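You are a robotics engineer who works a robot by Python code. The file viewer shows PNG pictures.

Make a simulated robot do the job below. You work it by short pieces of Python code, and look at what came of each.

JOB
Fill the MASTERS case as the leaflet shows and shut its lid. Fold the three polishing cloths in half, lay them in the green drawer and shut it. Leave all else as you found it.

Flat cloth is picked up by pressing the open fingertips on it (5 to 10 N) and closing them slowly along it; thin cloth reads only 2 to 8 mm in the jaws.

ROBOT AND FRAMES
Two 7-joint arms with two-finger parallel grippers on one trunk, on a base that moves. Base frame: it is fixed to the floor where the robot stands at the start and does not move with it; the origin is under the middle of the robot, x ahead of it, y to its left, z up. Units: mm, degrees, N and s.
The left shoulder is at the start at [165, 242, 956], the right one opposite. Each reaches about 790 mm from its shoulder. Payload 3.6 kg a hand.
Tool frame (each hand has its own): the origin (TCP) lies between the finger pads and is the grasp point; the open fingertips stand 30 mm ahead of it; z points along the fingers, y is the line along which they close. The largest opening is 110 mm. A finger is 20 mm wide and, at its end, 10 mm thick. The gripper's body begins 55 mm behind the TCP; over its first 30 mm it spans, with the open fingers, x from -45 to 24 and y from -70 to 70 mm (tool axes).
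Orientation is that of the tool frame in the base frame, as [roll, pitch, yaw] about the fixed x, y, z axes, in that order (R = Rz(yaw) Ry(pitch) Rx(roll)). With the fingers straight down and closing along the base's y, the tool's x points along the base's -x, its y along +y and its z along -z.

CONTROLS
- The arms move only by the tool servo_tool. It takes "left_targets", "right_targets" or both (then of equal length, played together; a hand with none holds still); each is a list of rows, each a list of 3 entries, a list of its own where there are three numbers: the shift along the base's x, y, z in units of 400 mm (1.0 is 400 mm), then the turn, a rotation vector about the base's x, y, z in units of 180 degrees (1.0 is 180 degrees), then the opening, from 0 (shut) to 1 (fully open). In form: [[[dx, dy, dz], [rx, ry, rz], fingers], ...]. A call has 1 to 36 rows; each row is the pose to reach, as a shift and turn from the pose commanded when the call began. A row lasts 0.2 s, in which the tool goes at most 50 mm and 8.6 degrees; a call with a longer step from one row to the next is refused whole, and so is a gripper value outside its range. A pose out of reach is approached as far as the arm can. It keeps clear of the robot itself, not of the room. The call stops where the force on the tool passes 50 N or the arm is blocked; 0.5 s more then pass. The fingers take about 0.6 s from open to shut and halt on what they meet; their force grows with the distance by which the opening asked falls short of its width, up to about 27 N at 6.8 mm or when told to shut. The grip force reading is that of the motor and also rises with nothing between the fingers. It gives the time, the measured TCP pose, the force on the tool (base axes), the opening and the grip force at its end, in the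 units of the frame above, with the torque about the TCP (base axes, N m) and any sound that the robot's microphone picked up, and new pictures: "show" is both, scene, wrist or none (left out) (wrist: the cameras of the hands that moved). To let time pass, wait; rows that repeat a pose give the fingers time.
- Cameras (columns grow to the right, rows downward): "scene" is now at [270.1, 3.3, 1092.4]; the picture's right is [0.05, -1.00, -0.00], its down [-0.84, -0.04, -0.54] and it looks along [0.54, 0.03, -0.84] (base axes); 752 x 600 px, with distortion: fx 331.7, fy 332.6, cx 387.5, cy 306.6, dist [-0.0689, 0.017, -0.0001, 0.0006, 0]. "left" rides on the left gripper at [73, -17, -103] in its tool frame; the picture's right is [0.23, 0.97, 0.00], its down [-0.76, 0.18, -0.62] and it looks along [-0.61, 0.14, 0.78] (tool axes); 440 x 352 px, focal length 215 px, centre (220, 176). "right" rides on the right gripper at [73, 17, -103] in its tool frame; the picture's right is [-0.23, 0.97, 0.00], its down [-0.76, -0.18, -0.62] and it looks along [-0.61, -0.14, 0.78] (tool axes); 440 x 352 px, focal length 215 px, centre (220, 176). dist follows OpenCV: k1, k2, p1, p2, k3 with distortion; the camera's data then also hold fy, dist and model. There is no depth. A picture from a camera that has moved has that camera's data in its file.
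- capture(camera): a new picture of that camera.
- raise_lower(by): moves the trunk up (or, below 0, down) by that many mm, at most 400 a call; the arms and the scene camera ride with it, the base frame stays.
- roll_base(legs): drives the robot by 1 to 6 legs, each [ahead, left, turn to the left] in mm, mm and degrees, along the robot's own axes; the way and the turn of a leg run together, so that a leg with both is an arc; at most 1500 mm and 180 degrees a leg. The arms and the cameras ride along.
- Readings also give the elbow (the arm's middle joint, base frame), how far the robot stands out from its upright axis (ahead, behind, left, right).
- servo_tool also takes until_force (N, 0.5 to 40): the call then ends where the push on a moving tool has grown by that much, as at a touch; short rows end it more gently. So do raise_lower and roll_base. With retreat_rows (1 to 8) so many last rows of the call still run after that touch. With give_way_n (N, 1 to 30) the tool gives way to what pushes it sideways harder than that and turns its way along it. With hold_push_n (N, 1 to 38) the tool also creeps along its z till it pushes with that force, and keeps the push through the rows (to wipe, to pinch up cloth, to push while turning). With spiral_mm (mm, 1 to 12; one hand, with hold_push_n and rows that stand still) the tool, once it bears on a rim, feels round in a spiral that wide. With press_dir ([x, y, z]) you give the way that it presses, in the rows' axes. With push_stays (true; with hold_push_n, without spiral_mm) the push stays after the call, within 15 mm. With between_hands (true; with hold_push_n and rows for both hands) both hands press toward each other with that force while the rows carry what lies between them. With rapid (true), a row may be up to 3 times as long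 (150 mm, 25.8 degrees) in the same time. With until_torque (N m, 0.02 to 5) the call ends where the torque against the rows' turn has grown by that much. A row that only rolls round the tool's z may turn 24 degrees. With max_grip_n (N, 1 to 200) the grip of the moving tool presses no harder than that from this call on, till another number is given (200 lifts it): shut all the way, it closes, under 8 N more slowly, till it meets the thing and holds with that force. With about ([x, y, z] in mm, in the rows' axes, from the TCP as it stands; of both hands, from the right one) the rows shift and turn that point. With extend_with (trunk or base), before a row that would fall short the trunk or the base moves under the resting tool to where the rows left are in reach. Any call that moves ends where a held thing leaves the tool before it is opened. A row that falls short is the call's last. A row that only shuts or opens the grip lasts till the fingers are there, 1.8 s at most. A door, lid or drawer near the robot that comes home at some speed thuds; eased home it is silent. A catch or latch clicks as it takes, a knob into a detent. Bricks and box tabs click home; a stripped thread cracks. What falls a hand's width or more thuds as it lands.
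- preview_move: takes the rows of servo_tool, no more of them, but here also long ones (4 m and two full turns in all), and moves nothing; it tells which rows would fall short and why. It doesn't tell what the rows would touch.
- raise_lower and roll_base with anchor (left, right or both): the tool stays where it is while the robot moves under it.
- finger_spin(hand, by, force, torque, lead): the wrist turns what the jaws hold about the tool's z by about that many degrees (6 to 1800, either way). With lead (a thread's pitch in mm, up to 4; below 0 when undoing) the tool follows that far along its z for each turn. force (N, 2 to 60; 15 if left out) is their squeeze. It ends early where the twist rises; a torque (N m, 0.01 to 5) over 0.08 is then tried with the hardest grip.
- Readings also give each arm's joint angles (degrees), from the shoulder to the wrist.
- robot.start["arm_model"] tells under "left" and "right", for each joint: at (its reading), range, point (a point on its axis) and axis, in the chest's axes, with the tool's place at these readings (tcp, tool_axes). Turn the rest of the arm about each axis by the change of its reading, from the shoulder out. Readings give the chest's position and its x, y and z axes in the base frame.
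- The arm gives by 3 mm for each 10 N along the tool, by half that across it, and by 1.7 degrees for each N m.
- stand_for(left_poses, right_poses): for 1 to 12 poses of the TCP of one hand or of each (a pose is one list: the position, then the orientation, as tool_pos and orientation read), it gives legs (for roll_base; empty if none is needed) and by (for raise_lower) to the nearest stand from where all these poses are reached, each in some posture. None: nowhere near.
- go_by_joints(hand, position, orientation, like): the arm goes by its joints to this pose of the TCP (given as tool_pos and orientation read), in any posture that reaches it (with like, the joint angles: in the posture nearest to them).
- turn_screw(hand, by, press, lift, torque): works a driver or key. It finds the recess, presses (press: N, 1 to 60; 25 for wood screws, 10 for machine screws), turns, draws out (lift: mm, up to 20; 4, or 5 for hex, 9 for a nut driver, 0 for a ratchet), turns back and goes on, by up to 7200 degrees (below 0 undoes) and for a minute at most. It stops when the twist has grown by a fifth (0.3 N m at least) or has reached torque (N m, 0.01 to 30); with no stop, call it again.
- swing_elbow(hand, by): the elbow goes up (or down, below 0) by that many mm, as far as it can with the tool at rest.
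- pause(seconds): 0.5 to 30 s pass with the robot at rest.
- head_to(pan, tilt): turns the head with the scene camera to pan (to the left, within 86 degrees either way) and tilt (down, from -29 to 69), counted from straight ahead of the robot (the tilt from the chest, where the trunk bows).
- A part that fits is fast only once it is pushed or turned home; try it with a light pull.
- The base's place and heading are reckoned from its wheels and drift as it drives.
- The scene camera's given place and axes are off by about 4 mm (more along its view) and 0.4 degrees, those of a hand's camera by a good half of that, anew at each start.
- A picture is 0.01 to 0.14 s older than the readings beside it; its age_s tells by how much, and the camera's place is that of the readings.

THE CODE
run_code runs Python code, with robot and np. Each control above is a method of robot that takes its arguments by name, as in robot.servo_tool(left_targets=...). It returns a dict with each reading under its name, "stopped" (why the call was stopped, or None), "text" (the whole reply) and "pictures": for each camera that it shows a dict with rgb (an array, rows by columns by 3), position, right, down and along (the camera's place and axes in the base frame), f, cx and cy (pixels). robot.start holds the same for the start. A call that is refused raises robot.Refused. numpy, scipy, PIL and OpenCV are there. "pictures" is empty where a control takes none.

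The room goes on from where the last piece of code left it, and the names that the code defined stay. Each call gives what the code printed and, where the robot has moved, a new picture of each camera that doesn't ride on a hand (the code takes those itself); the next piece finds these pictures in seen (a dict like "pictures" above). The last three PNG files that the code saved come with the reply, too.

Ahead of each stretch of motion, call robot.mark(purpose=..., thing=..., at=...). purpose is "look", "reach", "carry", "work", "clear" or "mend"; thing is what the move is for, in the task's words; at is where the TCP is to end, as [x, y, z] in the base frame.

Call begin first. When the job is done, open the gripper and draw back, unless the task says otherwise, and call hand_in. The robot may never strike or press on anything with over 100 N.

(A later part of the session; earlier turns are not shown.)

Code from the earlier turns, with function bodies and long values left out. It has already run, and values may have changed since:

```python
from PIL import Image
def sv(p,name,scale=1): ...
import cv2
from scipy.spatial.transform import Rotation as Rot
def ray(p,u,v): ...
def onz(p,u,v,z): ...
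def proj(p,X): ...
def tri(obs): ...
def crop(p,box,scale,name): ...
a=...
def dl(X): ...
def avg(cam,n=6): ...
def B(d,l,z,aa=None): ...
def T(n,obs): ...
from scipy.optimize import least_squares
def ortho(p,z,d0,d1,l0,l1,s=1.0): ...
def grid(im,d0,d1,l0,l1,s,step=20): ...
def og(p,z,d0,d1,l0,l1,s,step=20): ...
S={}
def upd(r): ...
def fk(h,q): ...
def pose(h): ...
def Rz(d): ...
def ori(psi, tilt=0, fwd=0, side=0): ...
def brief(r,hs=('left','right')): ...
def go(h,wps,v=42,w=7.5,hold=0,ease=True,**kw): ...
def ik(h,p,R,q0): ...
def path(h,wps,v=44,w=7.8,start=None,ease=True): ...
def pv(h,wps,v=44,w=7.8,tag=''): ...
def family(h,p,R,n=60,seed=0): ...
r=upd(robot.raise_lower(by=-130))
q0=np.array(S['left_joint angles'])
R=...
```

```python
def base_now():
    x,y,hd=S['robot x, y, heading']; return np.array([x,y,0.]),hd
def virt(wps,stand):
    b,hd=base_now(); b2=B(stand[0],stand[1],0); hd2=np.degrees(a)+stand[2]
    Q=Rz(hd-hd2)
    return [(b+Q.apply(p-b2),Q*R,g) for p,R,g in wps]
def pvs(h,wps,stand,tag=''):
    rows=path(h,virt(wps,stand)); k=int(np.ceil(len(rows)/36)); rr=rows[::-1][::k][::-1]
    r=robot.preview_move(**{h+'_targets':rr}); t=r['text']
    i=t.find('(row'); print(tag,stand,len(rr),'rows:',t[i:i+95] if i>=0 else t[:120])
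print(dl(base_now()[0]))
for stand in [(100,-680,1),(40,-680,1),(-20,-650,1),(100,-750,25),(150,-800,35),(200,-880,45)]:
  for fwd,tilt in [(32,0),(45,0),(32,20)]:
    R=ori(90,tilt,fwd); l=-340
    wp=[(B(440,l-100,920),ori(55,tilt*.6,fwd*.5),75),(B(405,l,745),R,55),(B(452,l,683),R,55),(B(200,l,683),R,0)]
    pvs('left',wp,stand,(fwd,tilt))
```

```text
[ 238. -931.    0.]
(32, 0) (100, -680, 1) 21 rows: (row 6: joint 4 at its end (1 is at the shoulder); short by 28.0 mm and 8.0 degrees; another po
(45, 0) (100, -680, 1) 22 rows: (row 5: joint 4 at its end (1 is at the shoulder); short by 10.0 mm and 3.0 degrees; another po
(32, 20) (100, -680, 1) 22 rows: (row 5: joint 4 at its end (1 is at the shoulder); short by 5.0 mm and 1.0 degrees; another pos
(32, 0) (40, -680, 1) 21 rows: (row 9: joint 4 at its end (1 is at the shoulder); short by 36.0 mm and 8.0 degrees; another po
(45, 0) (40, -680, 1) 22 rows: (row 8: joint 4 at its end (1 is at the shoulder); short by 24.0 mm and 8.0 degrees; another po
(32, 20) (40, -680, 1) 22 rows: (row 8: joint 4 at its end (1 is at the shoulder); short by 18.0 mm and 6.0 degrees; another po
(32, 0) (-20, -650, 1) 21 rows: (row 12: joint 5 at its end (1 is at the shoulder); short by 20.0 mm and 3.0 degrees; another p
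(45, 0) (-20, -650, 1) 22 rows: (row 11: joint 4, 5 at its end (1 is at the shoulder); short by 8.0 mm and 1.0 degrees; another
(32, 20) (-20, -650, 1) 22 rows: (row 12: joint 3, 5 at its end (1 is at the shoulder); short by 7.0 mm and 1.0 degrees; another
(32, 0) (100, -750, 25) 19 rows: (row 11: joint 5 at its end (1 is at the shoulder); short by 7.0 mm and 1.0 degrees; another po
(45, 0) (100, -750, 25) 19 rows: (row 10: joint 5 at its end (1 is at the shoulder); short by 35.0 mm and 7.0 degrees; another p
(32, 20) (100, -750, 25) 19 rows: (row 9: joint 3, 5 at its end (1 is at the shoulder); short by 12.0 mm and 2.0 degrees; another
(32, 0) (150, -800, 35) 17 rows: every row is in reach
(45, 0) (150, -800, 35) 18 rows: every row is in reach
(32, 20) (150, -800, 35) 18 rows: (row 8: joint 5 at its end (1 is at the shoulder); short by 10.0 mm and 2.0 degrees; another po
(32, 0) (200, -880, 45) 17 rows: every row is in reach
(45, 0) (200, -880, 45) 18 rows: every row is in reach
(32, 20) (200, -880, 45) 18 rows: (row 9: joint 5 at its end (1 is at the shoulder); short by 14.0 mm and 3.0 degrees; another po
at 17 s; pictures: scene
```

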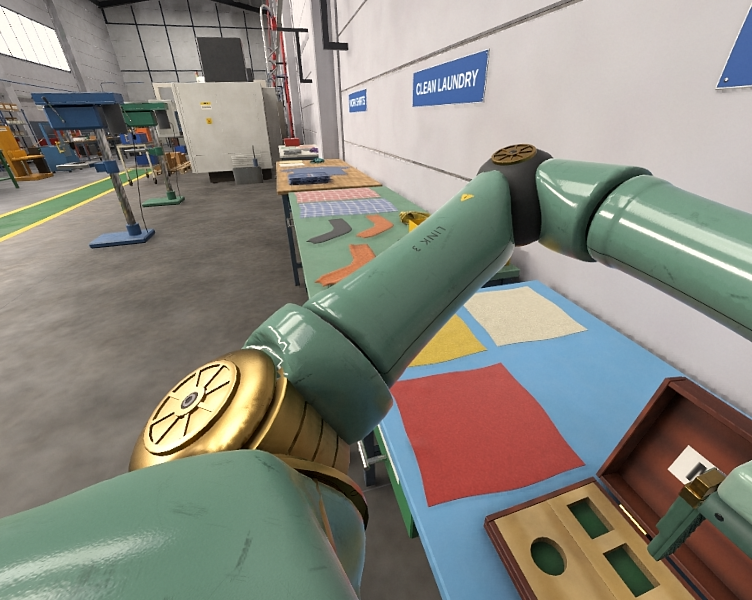

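```python
for stand in [(180,-860,33),(180,-880,40)]:
  R=ori(90,0,38); l=-340
  wp=[(B(420,l-100,920),ori(60,0,19),75),(B(405,l,745),R,55),(B(452,l,683),R,55),(B(170,l,683),R,0)]
  pvs('left',wp,stand,'drawer')
  for l2,psi in [(-160,40),(-330,0),(-480,90)]:
    pvs('left',wp+[(B(170,l,800),ori(80,0,20),55),(B(350,l2,800),ori(psi),55),(B(350,l2,680),ori(psi),55),(B(350,l2,900),ori(psi),55),(B(701,-694,900),ori(0,15),55),(B(701,-694,858),ori(0,15),55)],stand,('pick',l2,psi))
  pvs('right',[(B(700,-1200,960),ori(40),55),(B(805,-1308,850),ori(20),55),(B(700,-1150,930),ori(50),55),(B(702,-755,860),ori(90),55)],stand,'V 20->90')
  pvs('right',[(B(700,-1200,960),ori(80),55),(B(805,-1308,850),ori(110),55),(B(680,-1150,930),ori(60),55),(B(702,-755,860),ori(0),55)],stand,'V 110->0')
  pvs('right',[(B(700,-1200,960),ori(40),55),(B(905,-1325,850),ori(35,25),55),(B(680,-1150,930),ori(60,25),55),(B(702,-920,860),ori(90,25),55)],stand,'Gfar 35->90')
  pvs('right',[(B(700,-1200,960),ori(0),55),(B(905,-1325,850),ori(-55,25),55),(B(680,-1150,930),ori(-20,25),55),(B(702,-920,860),ori(0,25),55)],stand,'Gfar -55->0')
  pvs('right',[(B(680,-1050,960),ori(80),55),(B(755,-1035,850),ori(110),55),(B(700,-1000,930),ori(100),55),(B(702,-835,860),ori(90),55)],stand,'Gnear 110->90')
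  pvs('right',[(B(680,-1050,960),ori(30),55),(B(755,-1035,850),ori(20),55),(B(700,-1000,930),ori(10),55),(B(702,-835,860),ori(0),55)],stand,'Gnear 20->0')
```

```text
drawer (180, -860, 33) 19 rows: every row is in reach
('pick', -160, 40) (180, -860, 33) 26 rows: (row 14: joint 7 at its end (1 is at the shoulder); short by 29.0 mm and 7.0 degrees; another p
('pick', -330, 0) (180, -860, 33) 27 rows: (row 20: joint 7 at its end (1 is at the shoulder); short by 76.0 mm and 1.0 degrees; another p
('pick', -480, 90) (180, -860, 33) 24 rows: (row 12: joint 4 at its end (1 is at the shoulder); short by 55.0 mm and 4.0 degrees; another p
V 20->90 (180, -860, 33) 28 rows: (row 3: joint 1, 7 at its end (1 is at the shoulder); short by 23.0 mm and 1.0 degrees; another
V 110->0 (180, -860, 33) 30 rows: (row 3: joint 1, 7 at its end (1 is at the shoulder); short by 44.0 mm and 5.0 degrees; another
Gfar 35->90 (180, -860, 33) 28 rows: (row 3: joint 1, 7 at its end (1 is at the shoulder); short by 22.0 mm and 1.0 degrees; another
Gfar -55->0 (180, -860, 33) 30 rows: (row 4: joint 7 at its end (1 is at the shoulder); short by 37.0 mm and 3.0 degrees; another po
Gnear 110->90 (180, -860, 33) 18 rows: (row 2: joint 1, 7 at its end (1 is at the shoulder); short by 7.0 mm and 1.0 degrees; another 
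Gnear 20->0 (180, -860, 33) 16 rows: (row 3: joint 1, 7 at its end (1 is at the shoulder); short by 11.0 mm and 0.0 degrees; another
drawer (180, -880, 40) 18 rows: every row is in reach
('pick', -160, 40) (180, -880, 40) 26 rows: (row 13: joint 7 at its end (1 is at the shoulder); short by 7.0 mm and 1.0 degrees; another po
('pick', -330, 0) (180, -880, 40) 26 rows: (row 15: joint 3, 7 at its end (1 is at the shoulder); short by 16.0 mm and 8.0 degrees; anothe
('pick', -480, 90) (180, -880, 40) 24 rows: every row is in reach
V 20->90 (180, -880, 40) 29 rows: (row 3: joint 7 at its end (1 is at the shoulder); short by 8.0 mm and 0.0 degrees; another pos
V 110->0 (180, -880, 40) 31 rows: (row 3: joint 1, 7 at its end (1 is at the shoulder); short by 27.0 mm and 3.0 degrees; another
Gfar 35->90 (180, -880, 40) 29 rows: (row 3: joint 7 at its end (1 is at the shoulder); short by 8.0 mm and 0.0 degrees; another pos
Gfar -55->0 (180, -880, 40) 31 rows: (row 6: joint 7 at its end (1 is at the shoulder); short by 11.0 mm and 1.0 degrees; the last p
Gnear 110->90 (180, -880, 40) 18 rows: (row 3: joint 7 at its end (1 is at the shoulder); short by 40.0 mm and 5.0 degrees; another po
Gnear 20->0 (180, -880, 40) 17 rows: (row 4: joint 1, 7 at its end (1 is at the shoulder); short by 41.0 mm and 1.0 degrees; another
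at 17 s; pictures: scene
```

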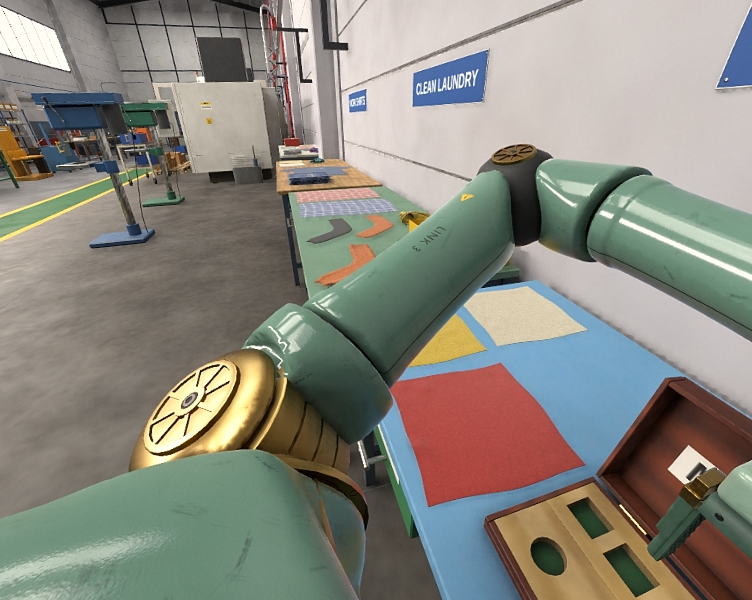

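```python
for stand in [(180,-860,33),(180,-880,40)]:
  R=ori(90,0,38); l=-340
  wp=[(B(420,l-100,920),ori(60,0,19),75),(B(405,l,745),R,55),(B(452,l,683),R,55),(B(170,l,683),R,0)]
  for l2,psi in [(-160,90),(-330,60),(-480,90),(-330,150)]:
    pvs('left',wp+[(B(170,l,800),ori(90,0,20),55),(B(350,l2,800),ori(psi),55),(B(350,l2,680),ori(psi),55),(B(350,l2,900),ori(psi),55),(B(640,-694,900),ori(20,15),55),(B(701,-694,858),ori(0,15),55)],stand,('pick',l2,psi))
  pvs('right',[(B(700,-1200,960),ori(-30),55),(B(805,-1308,850),ori(-70),55),(B(680,-1150,930),ori(-40),55),(B(702,-755,860),ori(0),55)],stand,'V -70->0')
  pvs('right',[(B(700,-1200,960),ori(-20),55),(B(905,-1325,850),ori(-55,25),55),(B(680,-1150,930),ori(-20,25),55),(B(702,-920,860),ori(0,25),55)],stand,'Gfar -55->0')
  pvs('right',[(B(680,-1050,960),ori(-30),55),(B(755,-1035,850),ori(-70),55),(B(700,-1000,930),ori(-80),55),(B(702,-835,860),ori(-90),55)],stand,'Gnear -70->-90')
  pvs('right',[(B(680,-1050,960),ori(20),55),(B(755,-1035,850),ori(20),55),(B(700,-1000,930),ori(10),55),(B(702,-835,860),ori(0),55)],stand,'Gnear 20->0')
  pvs('right',[(B(680,-1150,960),ori(-20),55),(B(615,-1295,850),ori(-40),55),(B(650,-1100,930),ori(-20),55),(B(622,-800,860),ori(0),55)],stand,'ring')
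```

```text
('pick', -160, 90) (180, -860, 33) 27 rows: every row is in reach
('pick', -330, 60) (180, -860, 33) 24 rows: every row is in reach
('pick', -480, 90) (180, -860, 33) 24 rows: (row 12: joint 4 at its end (1 is at the shoulder); short by 12.0 mm and 1.0 degrees; another p
('pick', -330, 150) (180, -860, 33) 29 rows: every row is in reach
V -70->0 (180, -860, 33) 30 rows: every row is in reach
Gfar -55->0 (180, -860, 33) 29 rows: (row 23: joint 4 at its end (1 is at the shoulder); short by 15.0 mm and 2.0 degrees; another p
Gnear -70->-90 (180, -860, 33) 21 rows: every row is in reach
Gnear 20->0 (180, -860, 33) 16 rows: (row 4: joint 1, 7 at its end (1 is at the shoulder); short by 42.0 mm and 2.0 degrees; another
ring (180, -860, 33) 25 rows: every row is in reach
('pick', -160, 90) (180, -880, 40) 26 rows: every row is in reach
('pick', -330, 60) (180, -880, 40) 24 rows: every row is in reach
('pick', -480, 90) (180, -880, 40) 24 rows: every row is in reach
('pick', -330, 150) (180, -880, 40) 28 rows: every row is in reach
V -70->0 (180, -880, 40) 31 rows: (row 25: joint 4 at its end (1 is at the shoulder); short by 33.0 mm and 3.0 degrees; another p
Gfar -55->0 (180, -880, 40) 30 rows: (row 24: joint 4 at its end (1 is at the shoulder); short by 28.0 mm and 3.0 degrees; the last 
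Gnear -70->-90 (180, -880, 40) 22 rows: every row is in reach
Gnear 20->0 (180, -880, 40) 17 rows: (row 4: joint 7 at its end (1 is at the shoulder); short by 35.0 mm and 2.0 degrees; another po
ring (180, -880, 40) 26 rows: (row 20: joint 4 at its end (1 is at the shoulder); short by 22.0 mm and 2.0 degrees; another p
at 17 s; pictures: scene
```

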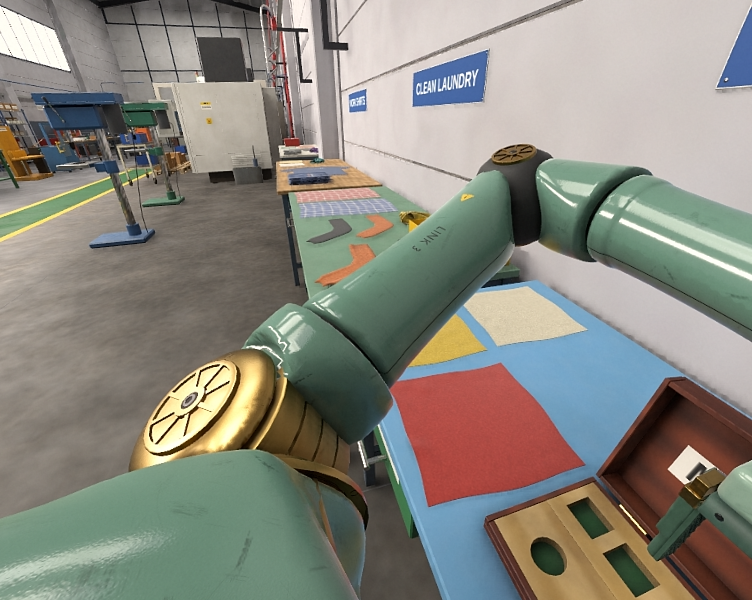

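```python
robot.mark(purpose='reach',thing='green drawer handle',at=B(481,-600,989).round().tolist())
r=upd(robot.roll_base(legs=[[-56,64,29]])); brief(r); print(S['robot x, y, heading'],dl(base_now()[0]))
r=upd(robot.head_to(pan=30,tilt=45))
P6=avg('scene',4); sv(P6,'s1.png',2)
```

```text
t 19.2 stopped: None
left dl [ 475.8 -608.3  988. ] ori [179.6, 0.1, -128.5] F [0.0, 0.0, -0.2] Tq [0.0, 0.0, 0.0] open 110.0 gf 0.0 q [127.3, 28.2, -96.9, 119.7, -101.7, 101.4, -122.3] elb [ 300. -380. 1200.]
right dl [ 644.2 -902.3 1027.9] ori [179.9, 0.3, -128.2] F [0.1, 0.0, 0.0] Tq [0.0, 0.02, 0.01] open 110.0 gf 0.1 q [123.1, 63.3, -84.2, 127.6, -115.0, 128.2, -159.0] elb [  655. -1183.  1146.]
[466.9, -767.7, 51.6] [ 168. -883.    0.]
at 21 s; pictures: scene, s1.png
```

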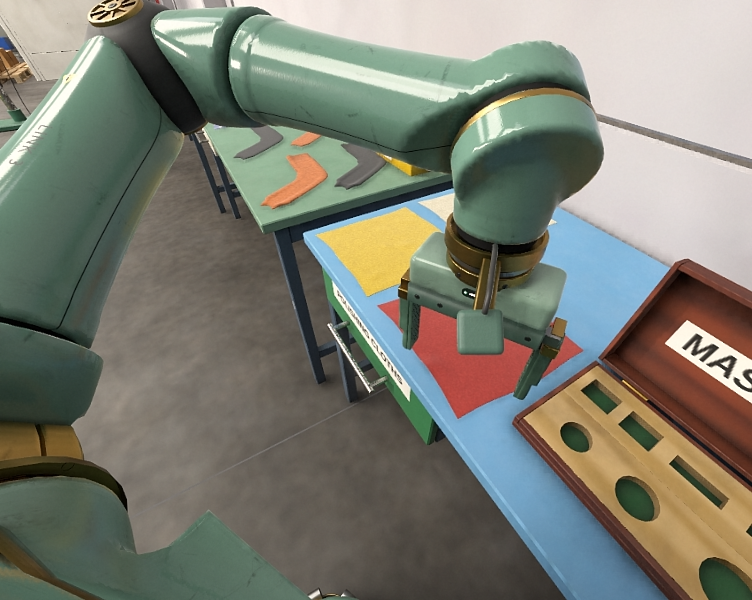

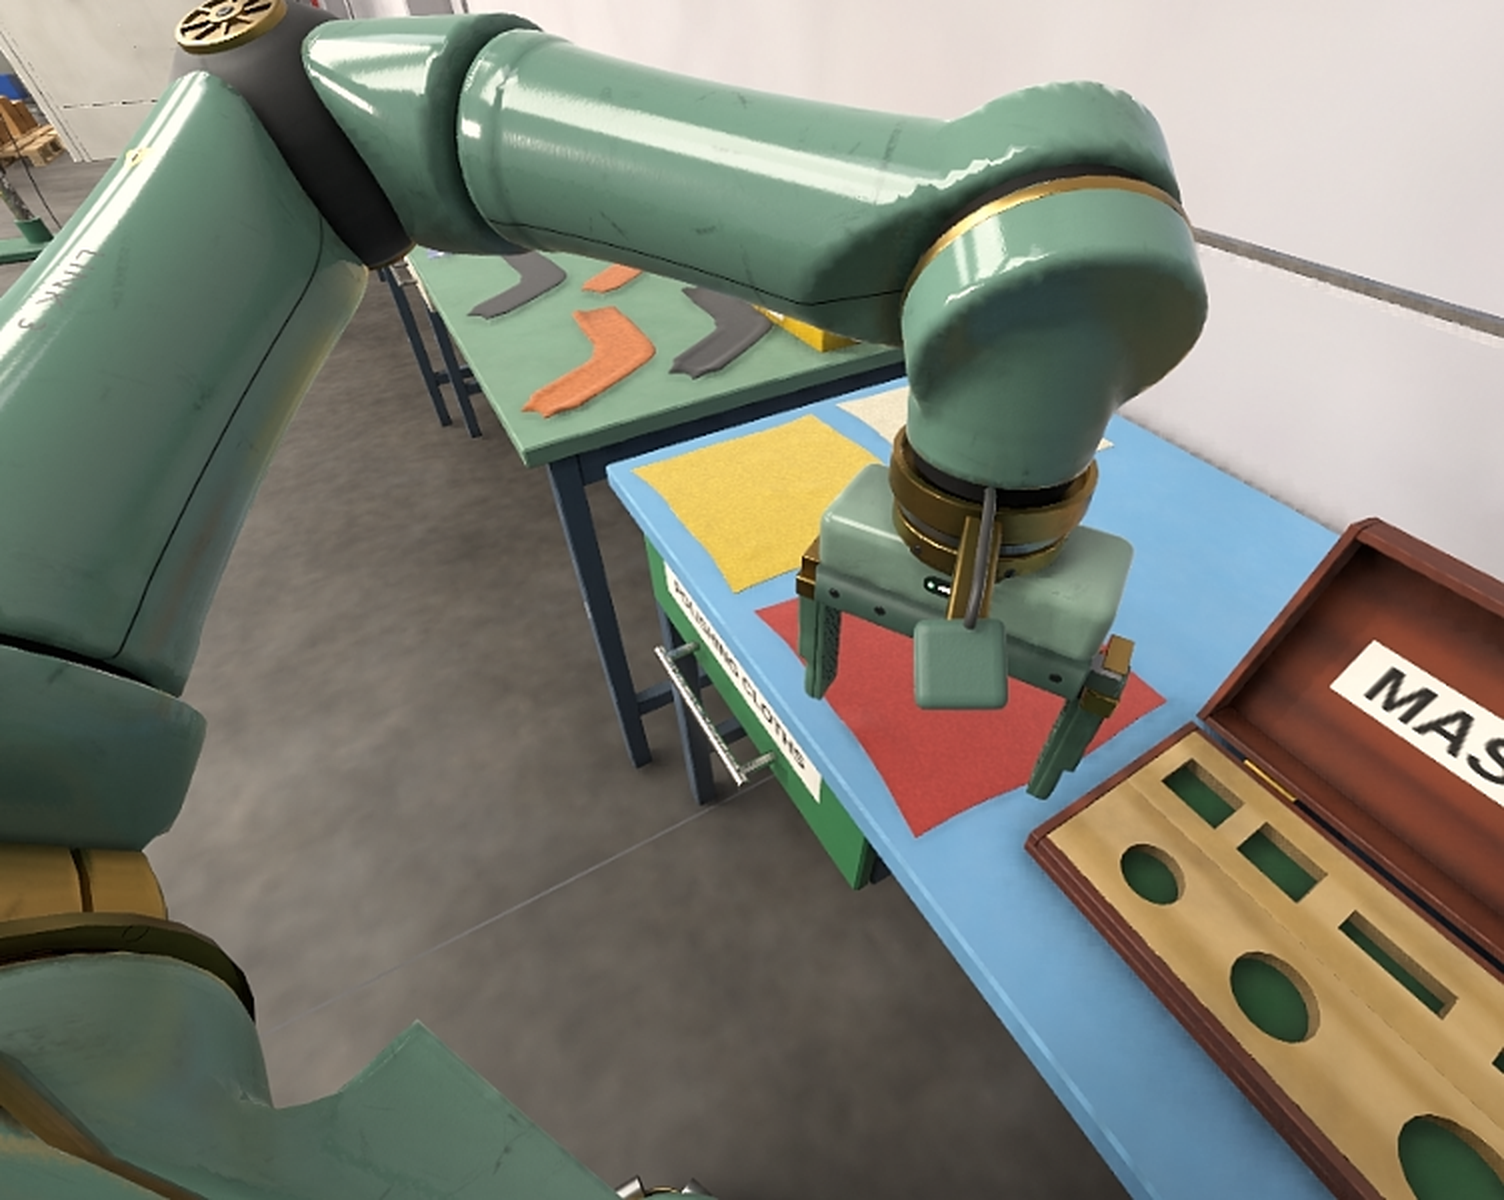

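```python
PL6=avg('left',4); PR6=avg('right',4)
for n,uv in [('barL',(330,325)),('barR',(371,390.5)),('postL foot',(347,323.5)),('postR foot',(387,379))]:
    print(n,dl(onz(P6,*uv,672)))
print('edge',dl(onz(P6,305,234,800)),dl(onz(P6,570,595,800)),'front bot R',dl(onz(P6,428,444,636)))
print('red',dl(onz(P6,458.5,418,802)),dl(onz(P6,377,305,802)),dl(onz(P6,583,350,802)))
im=np.vstack([PL6['rgb'],PR6['rgb']]); Image.fromarray(im).resize((880,1408),Image.LANCZOS).save('h.png')
Image.fromarray(np.vstack([og(p,826,550,790,-1010,-630,3) for p in (P6,PR6)])).save('o.png')
```

```text
barL [ 444. -233.  672.]
barR [ 450. -432.  672.]
postL foot [ 480. -247.  672.]
postR foot [ 490. -424.  672.]
edge [472. -37. 800.] [ 490. -824.  800.] front bot R [ 500. -565.  636.]
red [ 508. -605.  802.] [ 512. -345.  802.] [ 770. -611.  802.]
at 21 s; pictures: h.png, o.png
```

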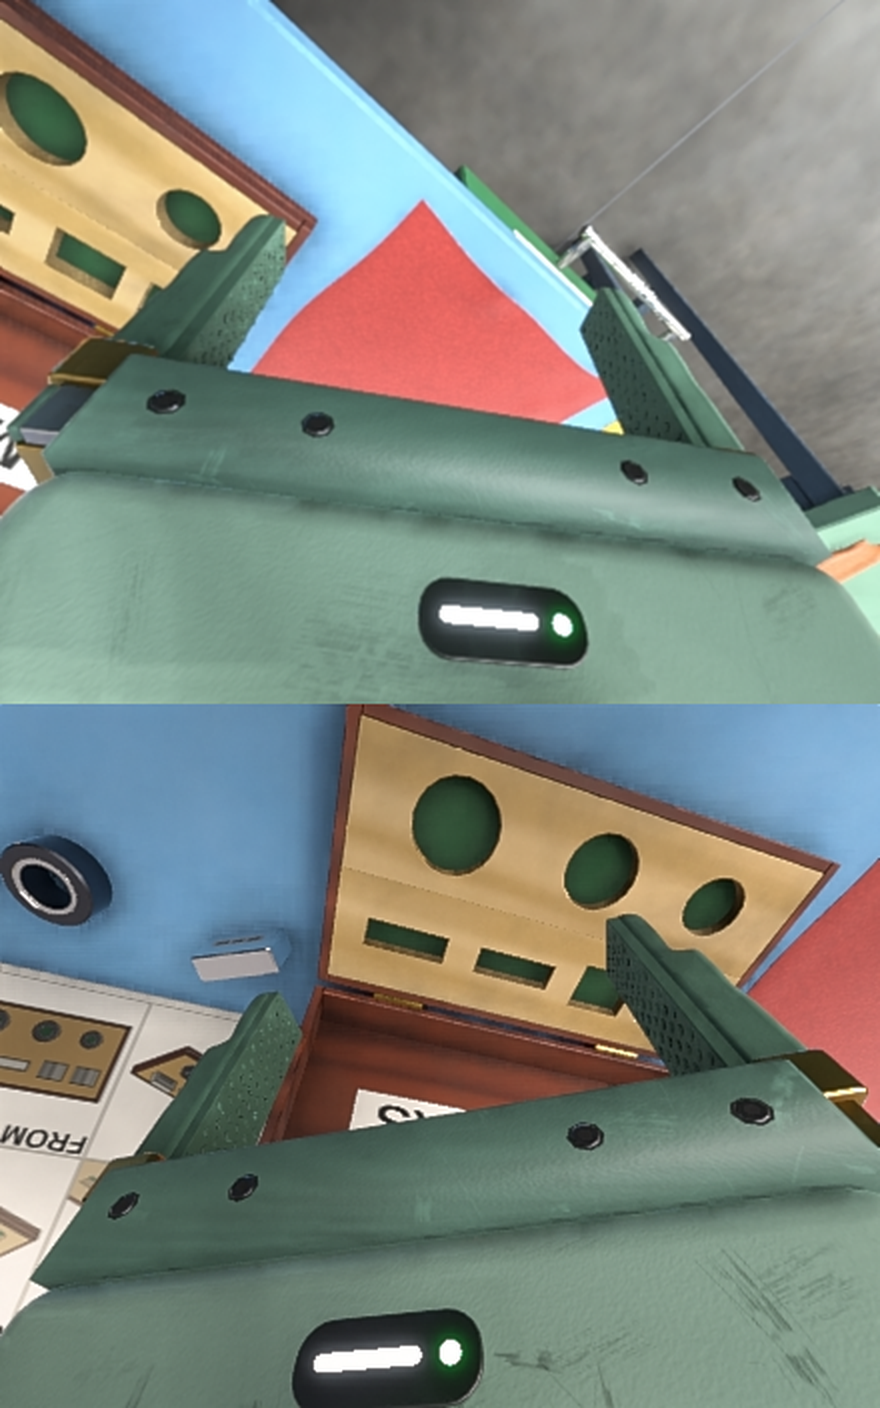

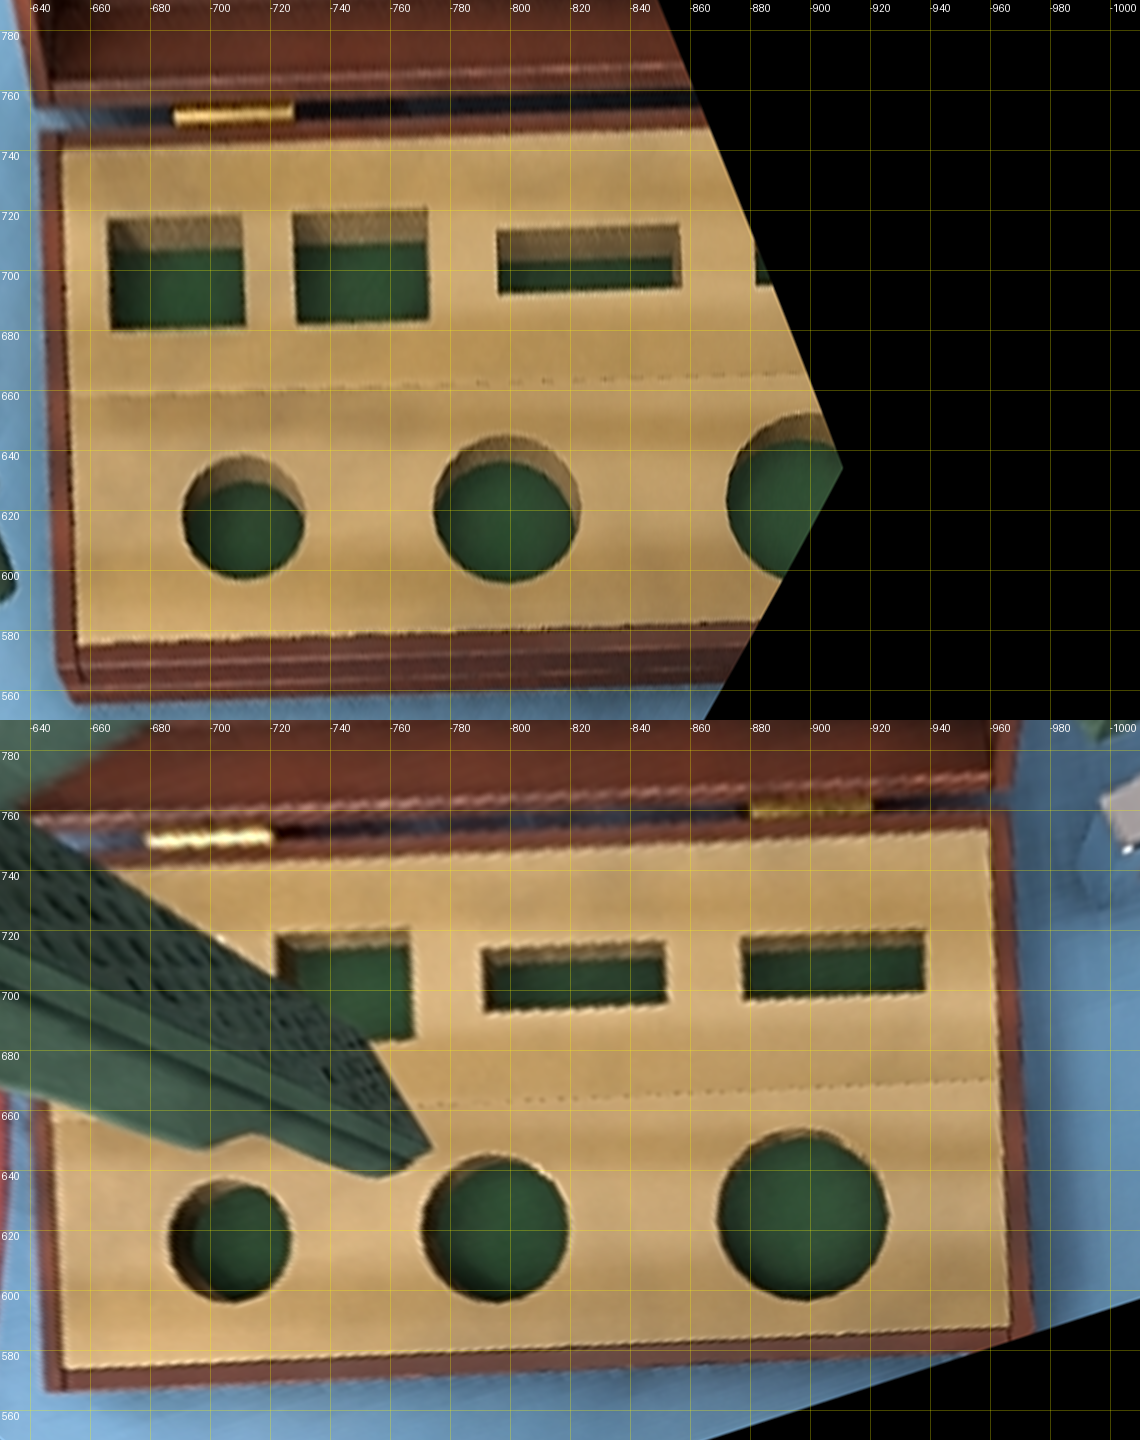

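```python
X0=B(620,-800,0)
a=np.radians(22.0)
OFF=np.zeros(3)
def B(d,l,z): return OFF+np.array([d*np.cos(a)-l*np.sin(a), d*np.sin(a)+l*np.cos(a), z],float)
OFF=X0-B(620,-800,0)
def dl(X,nd=1):
    X=np.array(X,float)-OFF; return np.array([X[0]*np.cos(a)+X[1]*np.sin(a), -X[0]*np.sin(a)+X[1]*np.cos(a),X[2]]).round(nd)
def ortho(p,z,d0,d1,l0,l1,s=1.0):
    ds=d1-(np.arange(int((d1-d0)*s))+.5)/s; ls=l1-(np.arange(int((l1-l0)*s))+.5)/s
    L,D=np.meshgrid(ls,ds)
    X=np.stack([D*np.cos(a)-L*np.sin(a),D*np.sin(a)+L*np.cos(a),np.full_like(D,z)],-1).reshape(-1,3)+OFF
    uv=(proj(p,X)-0.5).astype(np.float32)
    c=(X-p['position'])@p['along']; rr=np.linalg.norm(X-p['position'],axis=1)
    uv[c<0.45*rr]=-10
    return cv2.remap(p['rgb'],uv[:,0].reshape(D.shape),uv[:,1].reshape(D.shape),cv2.INTER_CUBIC)
def brief(r,hs=('left','right')):
    print('t',r['time'],'stopped:',r['stopped'])
    for h in hs:
        p,R=pose(h)
        print(h,'dl',dl(p),'ori',S[h+'_orientation'],'F',S[h+'_wrist_force'],'Tq',S[h+'_wrist_torque'],'open',S[h+'_opening'],'gf',S[h+'_gripper_force'],'q',S[h+'_joint angles'],'elb',dl(S[h+'_elbow'],0))
    known=('time','left_','right_','trunk travel','robot x','stands out','chest','head pan')
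    for l in r['text'].split('\n'):
        if not l.startswith(known): print('  |',l)
T('barR',[(P6,371,390.5),(PL6,293.5,115)]); T('barL',[(P6,330,325),(PL6,344,169)])
for n,uv in [('barL',(330,325)),('barR',(371,390.5)),('postL foot',(347,323.5)),('postR foot',(387,379))]:
    print(n,dl(onz(P6,*uv,672)))
print('edge',dl(onz(P6,305,234,800)),dl(onz(P6,570,595,800)))
R=ori(90,0,40); l=-335
wp=[(B(410,l-120,900),ori(62,0,19),75),(B(405,l,735),R,55)]
pv('left',wp+[(B(452,l,683),R,55),(B(170,l,683),R,0)])
```

```text
barR [ 571.2 -271.   712.6] [0.8, 0.8] [ 449.2 -449.3  712.6]
barL [ 501.9 -105.6  719.1] [0.2, 0.2] [ 446.9 -270.   719.1]
barL [ 458.6 -228.2  672. ]
barR [ 459.4 -428.   672. ]
postL foot [ 495.  -243.9  672. ]
postR foot [ 499.8 -421.1  672. ]
edge [491.9 -33.7 800. ] [ 489.7 -820.8  800. ]
 19 rows (every 1): every row is in reach
at 21 s; pictures: scene
```

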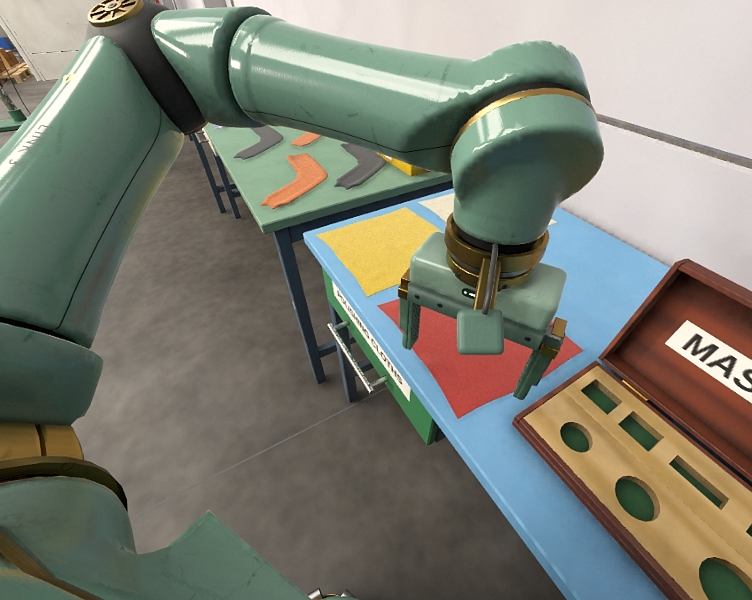

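```python
robot.mark(purpose='reach',thing='green drawer handle',at=B(452,-335,683).round().tolist())
RH=ori(90,0,40)
r=go('left',[(B(410,-455,900),ori(62,0,19),80),(B(400,-335,742),RH,56)])
PL7=avg('left',3); P7=avg('scene',3)
sv(PL7,'left.png',2); crop(P7,(220,220,480,480),4,'c.png')
```

```text
t 23.4 stopped: None
left dl [ 400.2 -335.1  742.3] ori [-140.1, -0.3, -67.9] F [-0.2, 0.0, -0.1] Tq [-0.01, -0.01, 0.04] open 54.9 gf 0.0 q [85.8, 82.0, -111.5, 116.2, -142.1, 21.6, -63.1] elb [  43. -313. 1057.]
  | left joints allow a turn about the tool's z of: [130.0, -250.0]
at 23 s; pictures: scene, left.png, c.png
```

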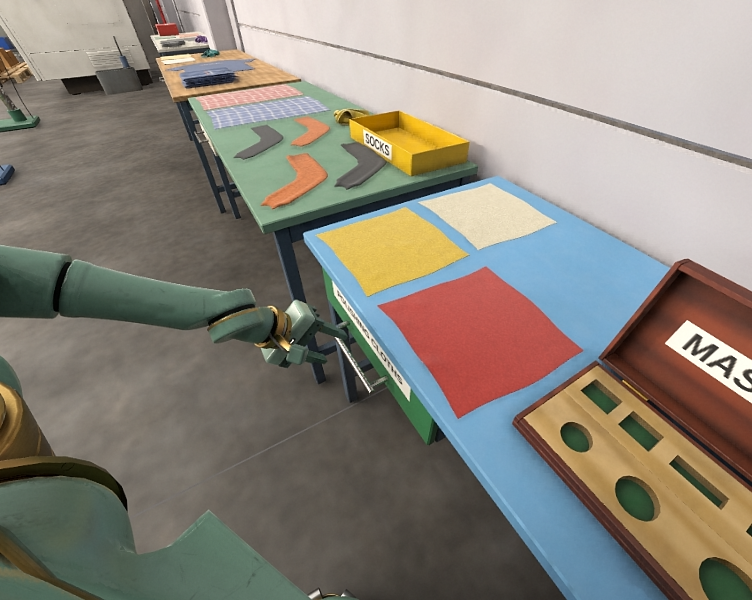

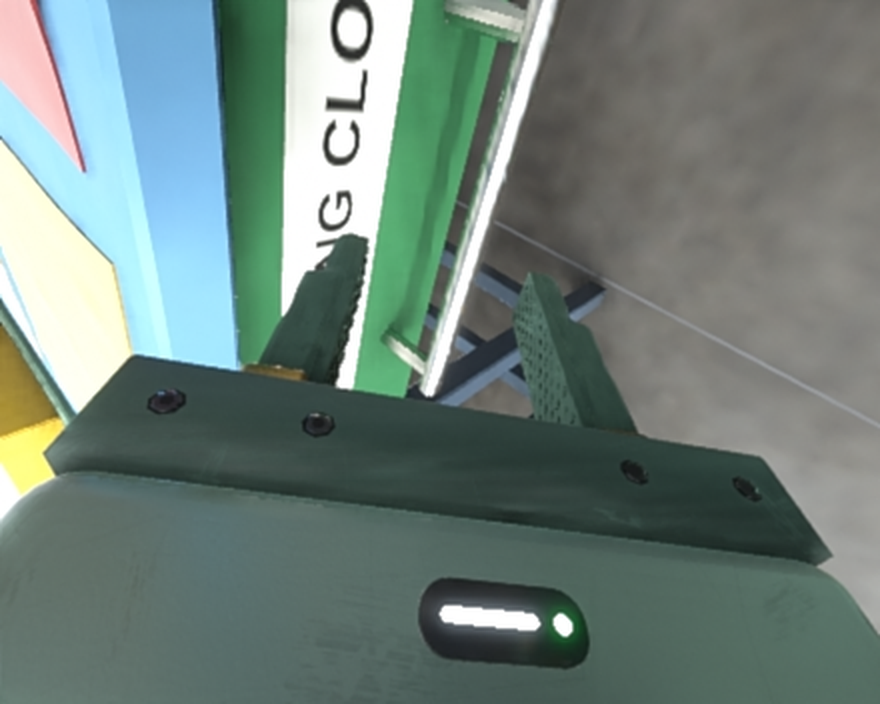

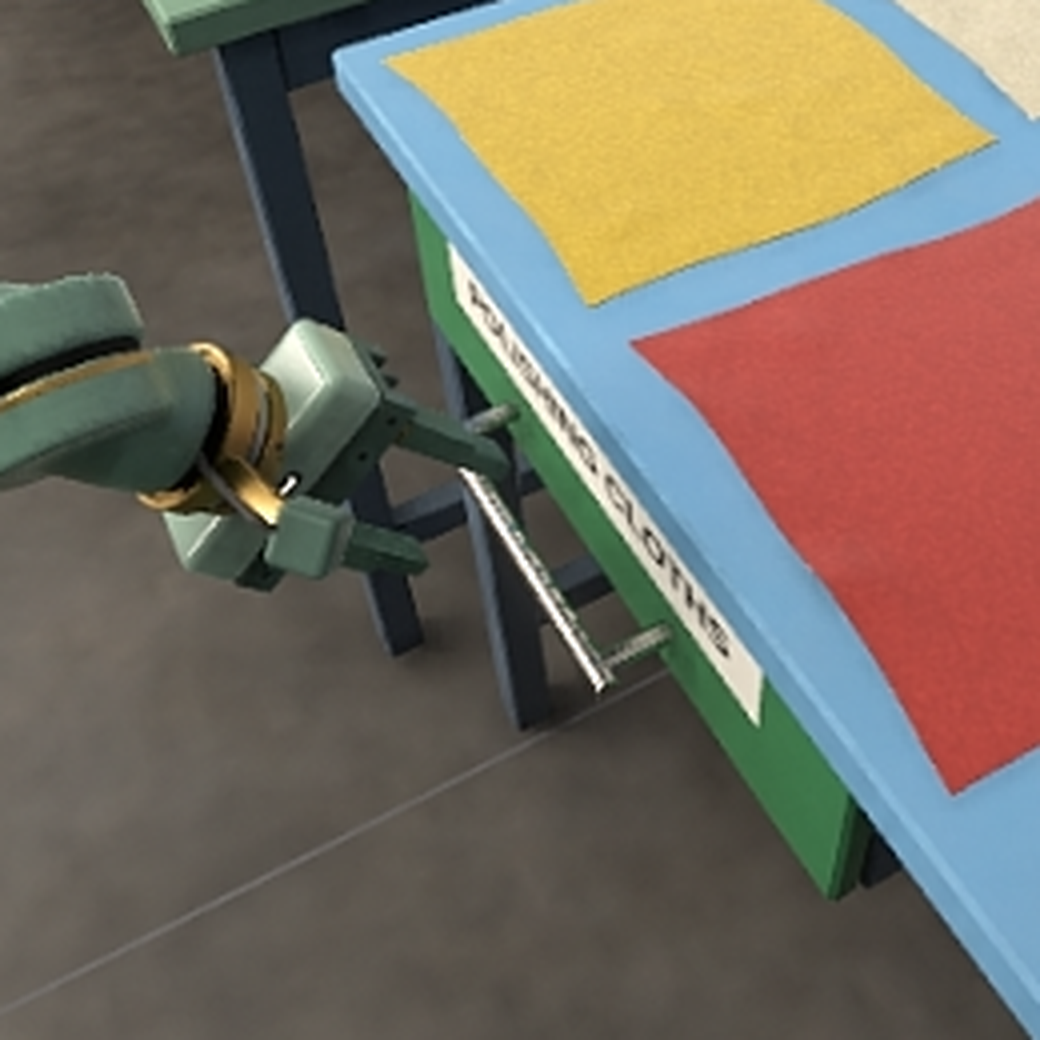

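```python
T('postR@bar',[(P7,220+597/4,220+672/4),(PL7,532/2,27/2)])
T('postR foot',[(P7,220+667/4,220+633/4),(PL7,446/2,8/2)])
T('barL end',[(P6,330,325),(PL7,427/2,396/2),(PL6,344,169)])
T('postL foot',[(P7,220+515/4,220+412/4),(PL7,389/2,339/2)])
T('red fl',[(P7,220+630/4,220+341/4),(PL7,84/2,172/2)])
T('yel fr',[(P7,220+591/4,220+307/4),(PL7,115/2,265/2)])
# where is the tool in the scene picture
p,R=pose('left')
for y in(-27.5-5,27.5+5): print((proj(P7,p+R.apply([0,y,30]))-[220,220])*4, proj(PL7,p+R.apply([0,y,30]))*2)
```

```text
postR@bar [ 567.3 -230.5  645.1] [5.7, 5.7] [ 460.8 -410.3  645.1]
postR foot [ 607.6 -211.9  644.6] [5.0, 5.0] [ 505.1 -408.1  644.6]
barL end [485.9 -42.5 649. ] [8.9, 6.1, 7.7] [ 455.8 -205.5  649. ]
postL foot [540.2 -13.2 615.9] [2.0, 2.0] [ 517.1 -198.6  615.9]
red fl [ 604.4 -133.   785. ] [4.4, 4.4] [ 531.7 -333.8  785. ]
yel fr [ 588.2 -102.3  783. ] [3.4, 3.4] [ 528.2 -299.2  783. ]
[[482.46912339 478.36382334]] [[343.13348033 266.1367844 ]]
[[400.89505898 570.44114711]] [[523.75950031 303.1020346 ]]
at 23 s; pictures: none, as the robot has not moved
```

```python
def res(x):
    d,l,z,L=x
    pts=[B(d,l-89,z),B(d,l+89,z),B(d+L,l-89,z),B(d+L,l+89,z)]
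    return (proj(PL7,pts)*2-np.array([[532,27],[431,374],[446,8],[389,339]])).ravel()
s=least_squares(res,[459,-330,672,40]); print(s.x.round(1),s.fun.round(1))
T('barL end LL',[(PL7,427/2,396/2),(PL6,344,169)])
T('red fl LL',[(PL7,84/2,172/2),(PL6,303,187)])
p,R=pose('left'); print(R.inv().apply(B(*s.x[:3])-p))
```

```text
[ 450.4 -322.8  652.2   41.5] [ 0.   2.7 -0.9 -0.8  3.5 -2.2 -4.8 -0.4]
barL end LL [481.4 -43.5 649.4] [5.3, 5.3] [ 451.2 -204.7  649.4]
red fl LL [ 596.5 -149.9  782.7] [5.0, 5.0] [ 518.1 -346.5  782.7]
[-12.65258685  19.18914153 101.26990806]
at 23 s; pictures: none, as the robot has not moved
```

```python
def toolmove(h,dx,dy,dz):
    p,R=pose(h); return p+R.apply([dx,dy,dz])
r=go('left',[(toolmove('left',-6,17,55),RH,36)])
PL8=avg('left',3); sv(PL8,'left.png',2)
```

```text
t 24.4 stopped: None
left dl [ 422.  -329.5  689.3] ori [-139.9, 0.2, -68.1] F [-0.2, 0.0, 0.1] Tq [-0.02, -0.01, 0.04] open 35.9 gf 0.1 q [75.1, 73.0, -106.3, 105.5, -154.2, 16.5, -49.6] elb [  82. -308. 1025.]
  | left joints allow a turn about the tool's z of: [130.0, -330.0]
at 24 s; pictures: scene, left.png
```

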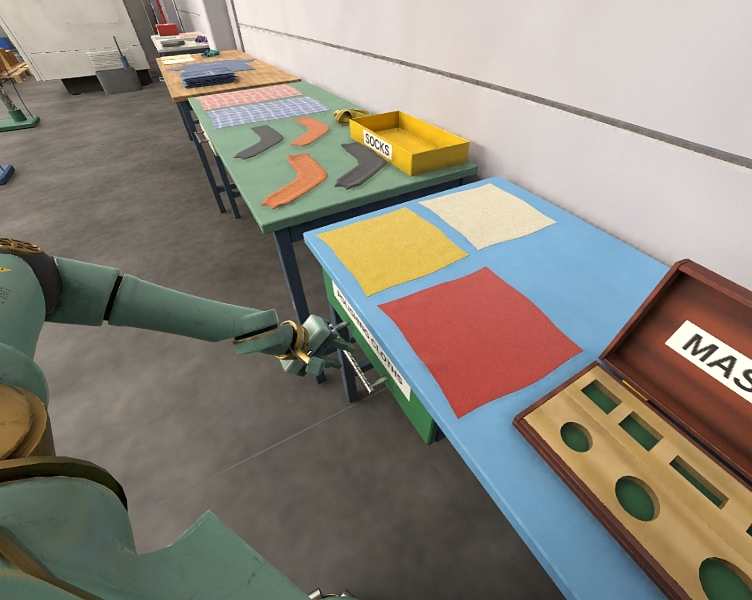

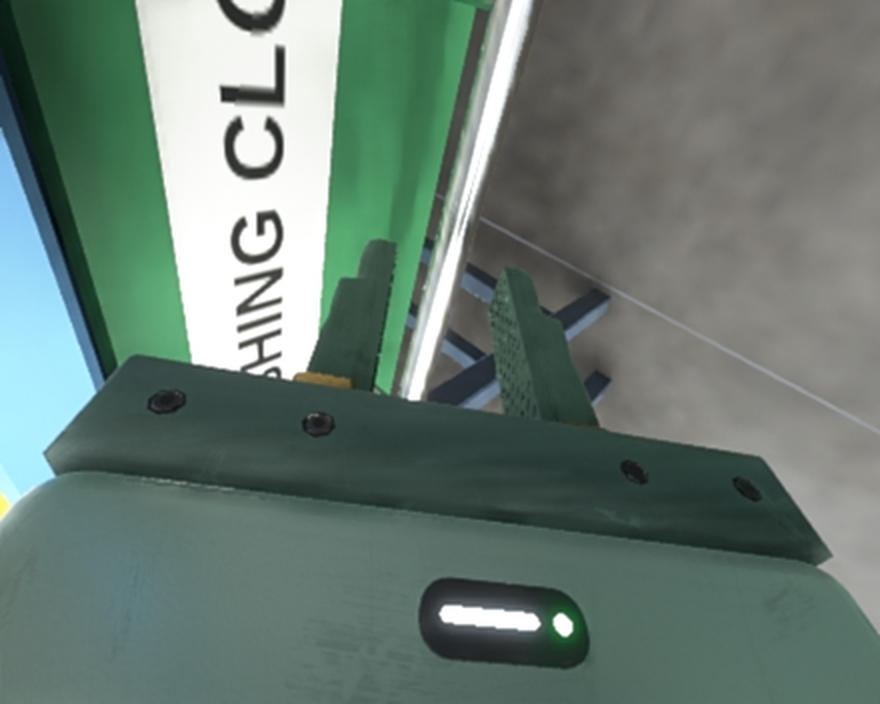

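```python
T('C',[(PL7,342/2,145/2),(PL8,255/2,148/2)]); T('G',[(PL7,335/2,210/2),(PL8,256/2,235/2)])
def plane(p,u1,u2):
    o,d1=ray(p,*u1);_,d2=ray(p,*u2);n=np.cross(d1,d2);n/=np.linalg.norm(n);return n,n@o
n1,c1=plane(PL7,(543/2,0),(428/2,390/2)); n2,c2=plane(PL8,(517/2,0),(412/2,395/2))
ex=B(0,1,0)-B(0,0,0)
X=np.linalg.solve([n1,n2,ex],[c1,c2,ex@B(0,-330,0)]); print(dl(X))
p,R=pose('left'); print(R.inv().apply(X-p))
```

```text
C [ 579.2 -168.8  700.8] [0.9, 0.9] [ 494.9 -357.5  700.8]
G [ 569.4 -141.6  700.8] [0.8, 0.8] [ 496.  -328.6  700.8]
[ 451.2 -330.   648.3]
[ 0.61838253  4.11385809 50.07282994]
at 24 s; pictures: none, as the robot has not moved
```

```python
pg=toolmove('left',0,3.5,38)
r=go('left',[(pg,RH,34),(pg,RH,0)],v=25,hold=2)
if r['stopped'] is None and S['left_opening']>5:
    robot.mark(purpose='work',thing='green drawer',at=(pose('left')[0]+B(-230,0,0)-B(0,0,0)).round().tolist())
    p,R=pose('left')
    r=go('left',[(p+B(-230,0,0)-B(0,0,0),R,0)],v=20,give_way_n=8)
    P8=avg('scene',3); sv(P8,'s1.png',2)
```

```text
t 26.4 stopped: None
left dl [ 445.1 -329.5  659.4] ori [-139.6, 0.1, -68.3] F [0.9, -0.3, 4.3] Tq [0.17, -0.09, -0.01] open 13.5 gf 27.0 q [66.5, 66.8, -98.0, 97.6, -151.6, 15.3, -53.3] elb [ 104. -313.  995.]
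  | left joints allow a turn about the tool's z of: [130.0, -330.0]
t 29.4 stopped: None
left dl [ 219.9 -330.2  662. ] ori [-142.1, 0.4, -67.0] F [1.6, 3.3, -0.1] Tq [0.06, -0.12, -0.18] open 13.7 gf 26.9 q [-66.1, 78.0, 20.5, 110.0, -165.6, -1.8, -48.9] elb [ -56. -367. 1053.]
  | left hand out of reach, approached as far as the arm can: row 13 (row 13: joint 1, 5 at its end (1 is at the shoulder); short by 5.0 mm and 0.0 degrees)
  | left joints allow a turn about the tool's z of: [120.0, -250.0]
at 29 s; pictures: scene, s1.png
```

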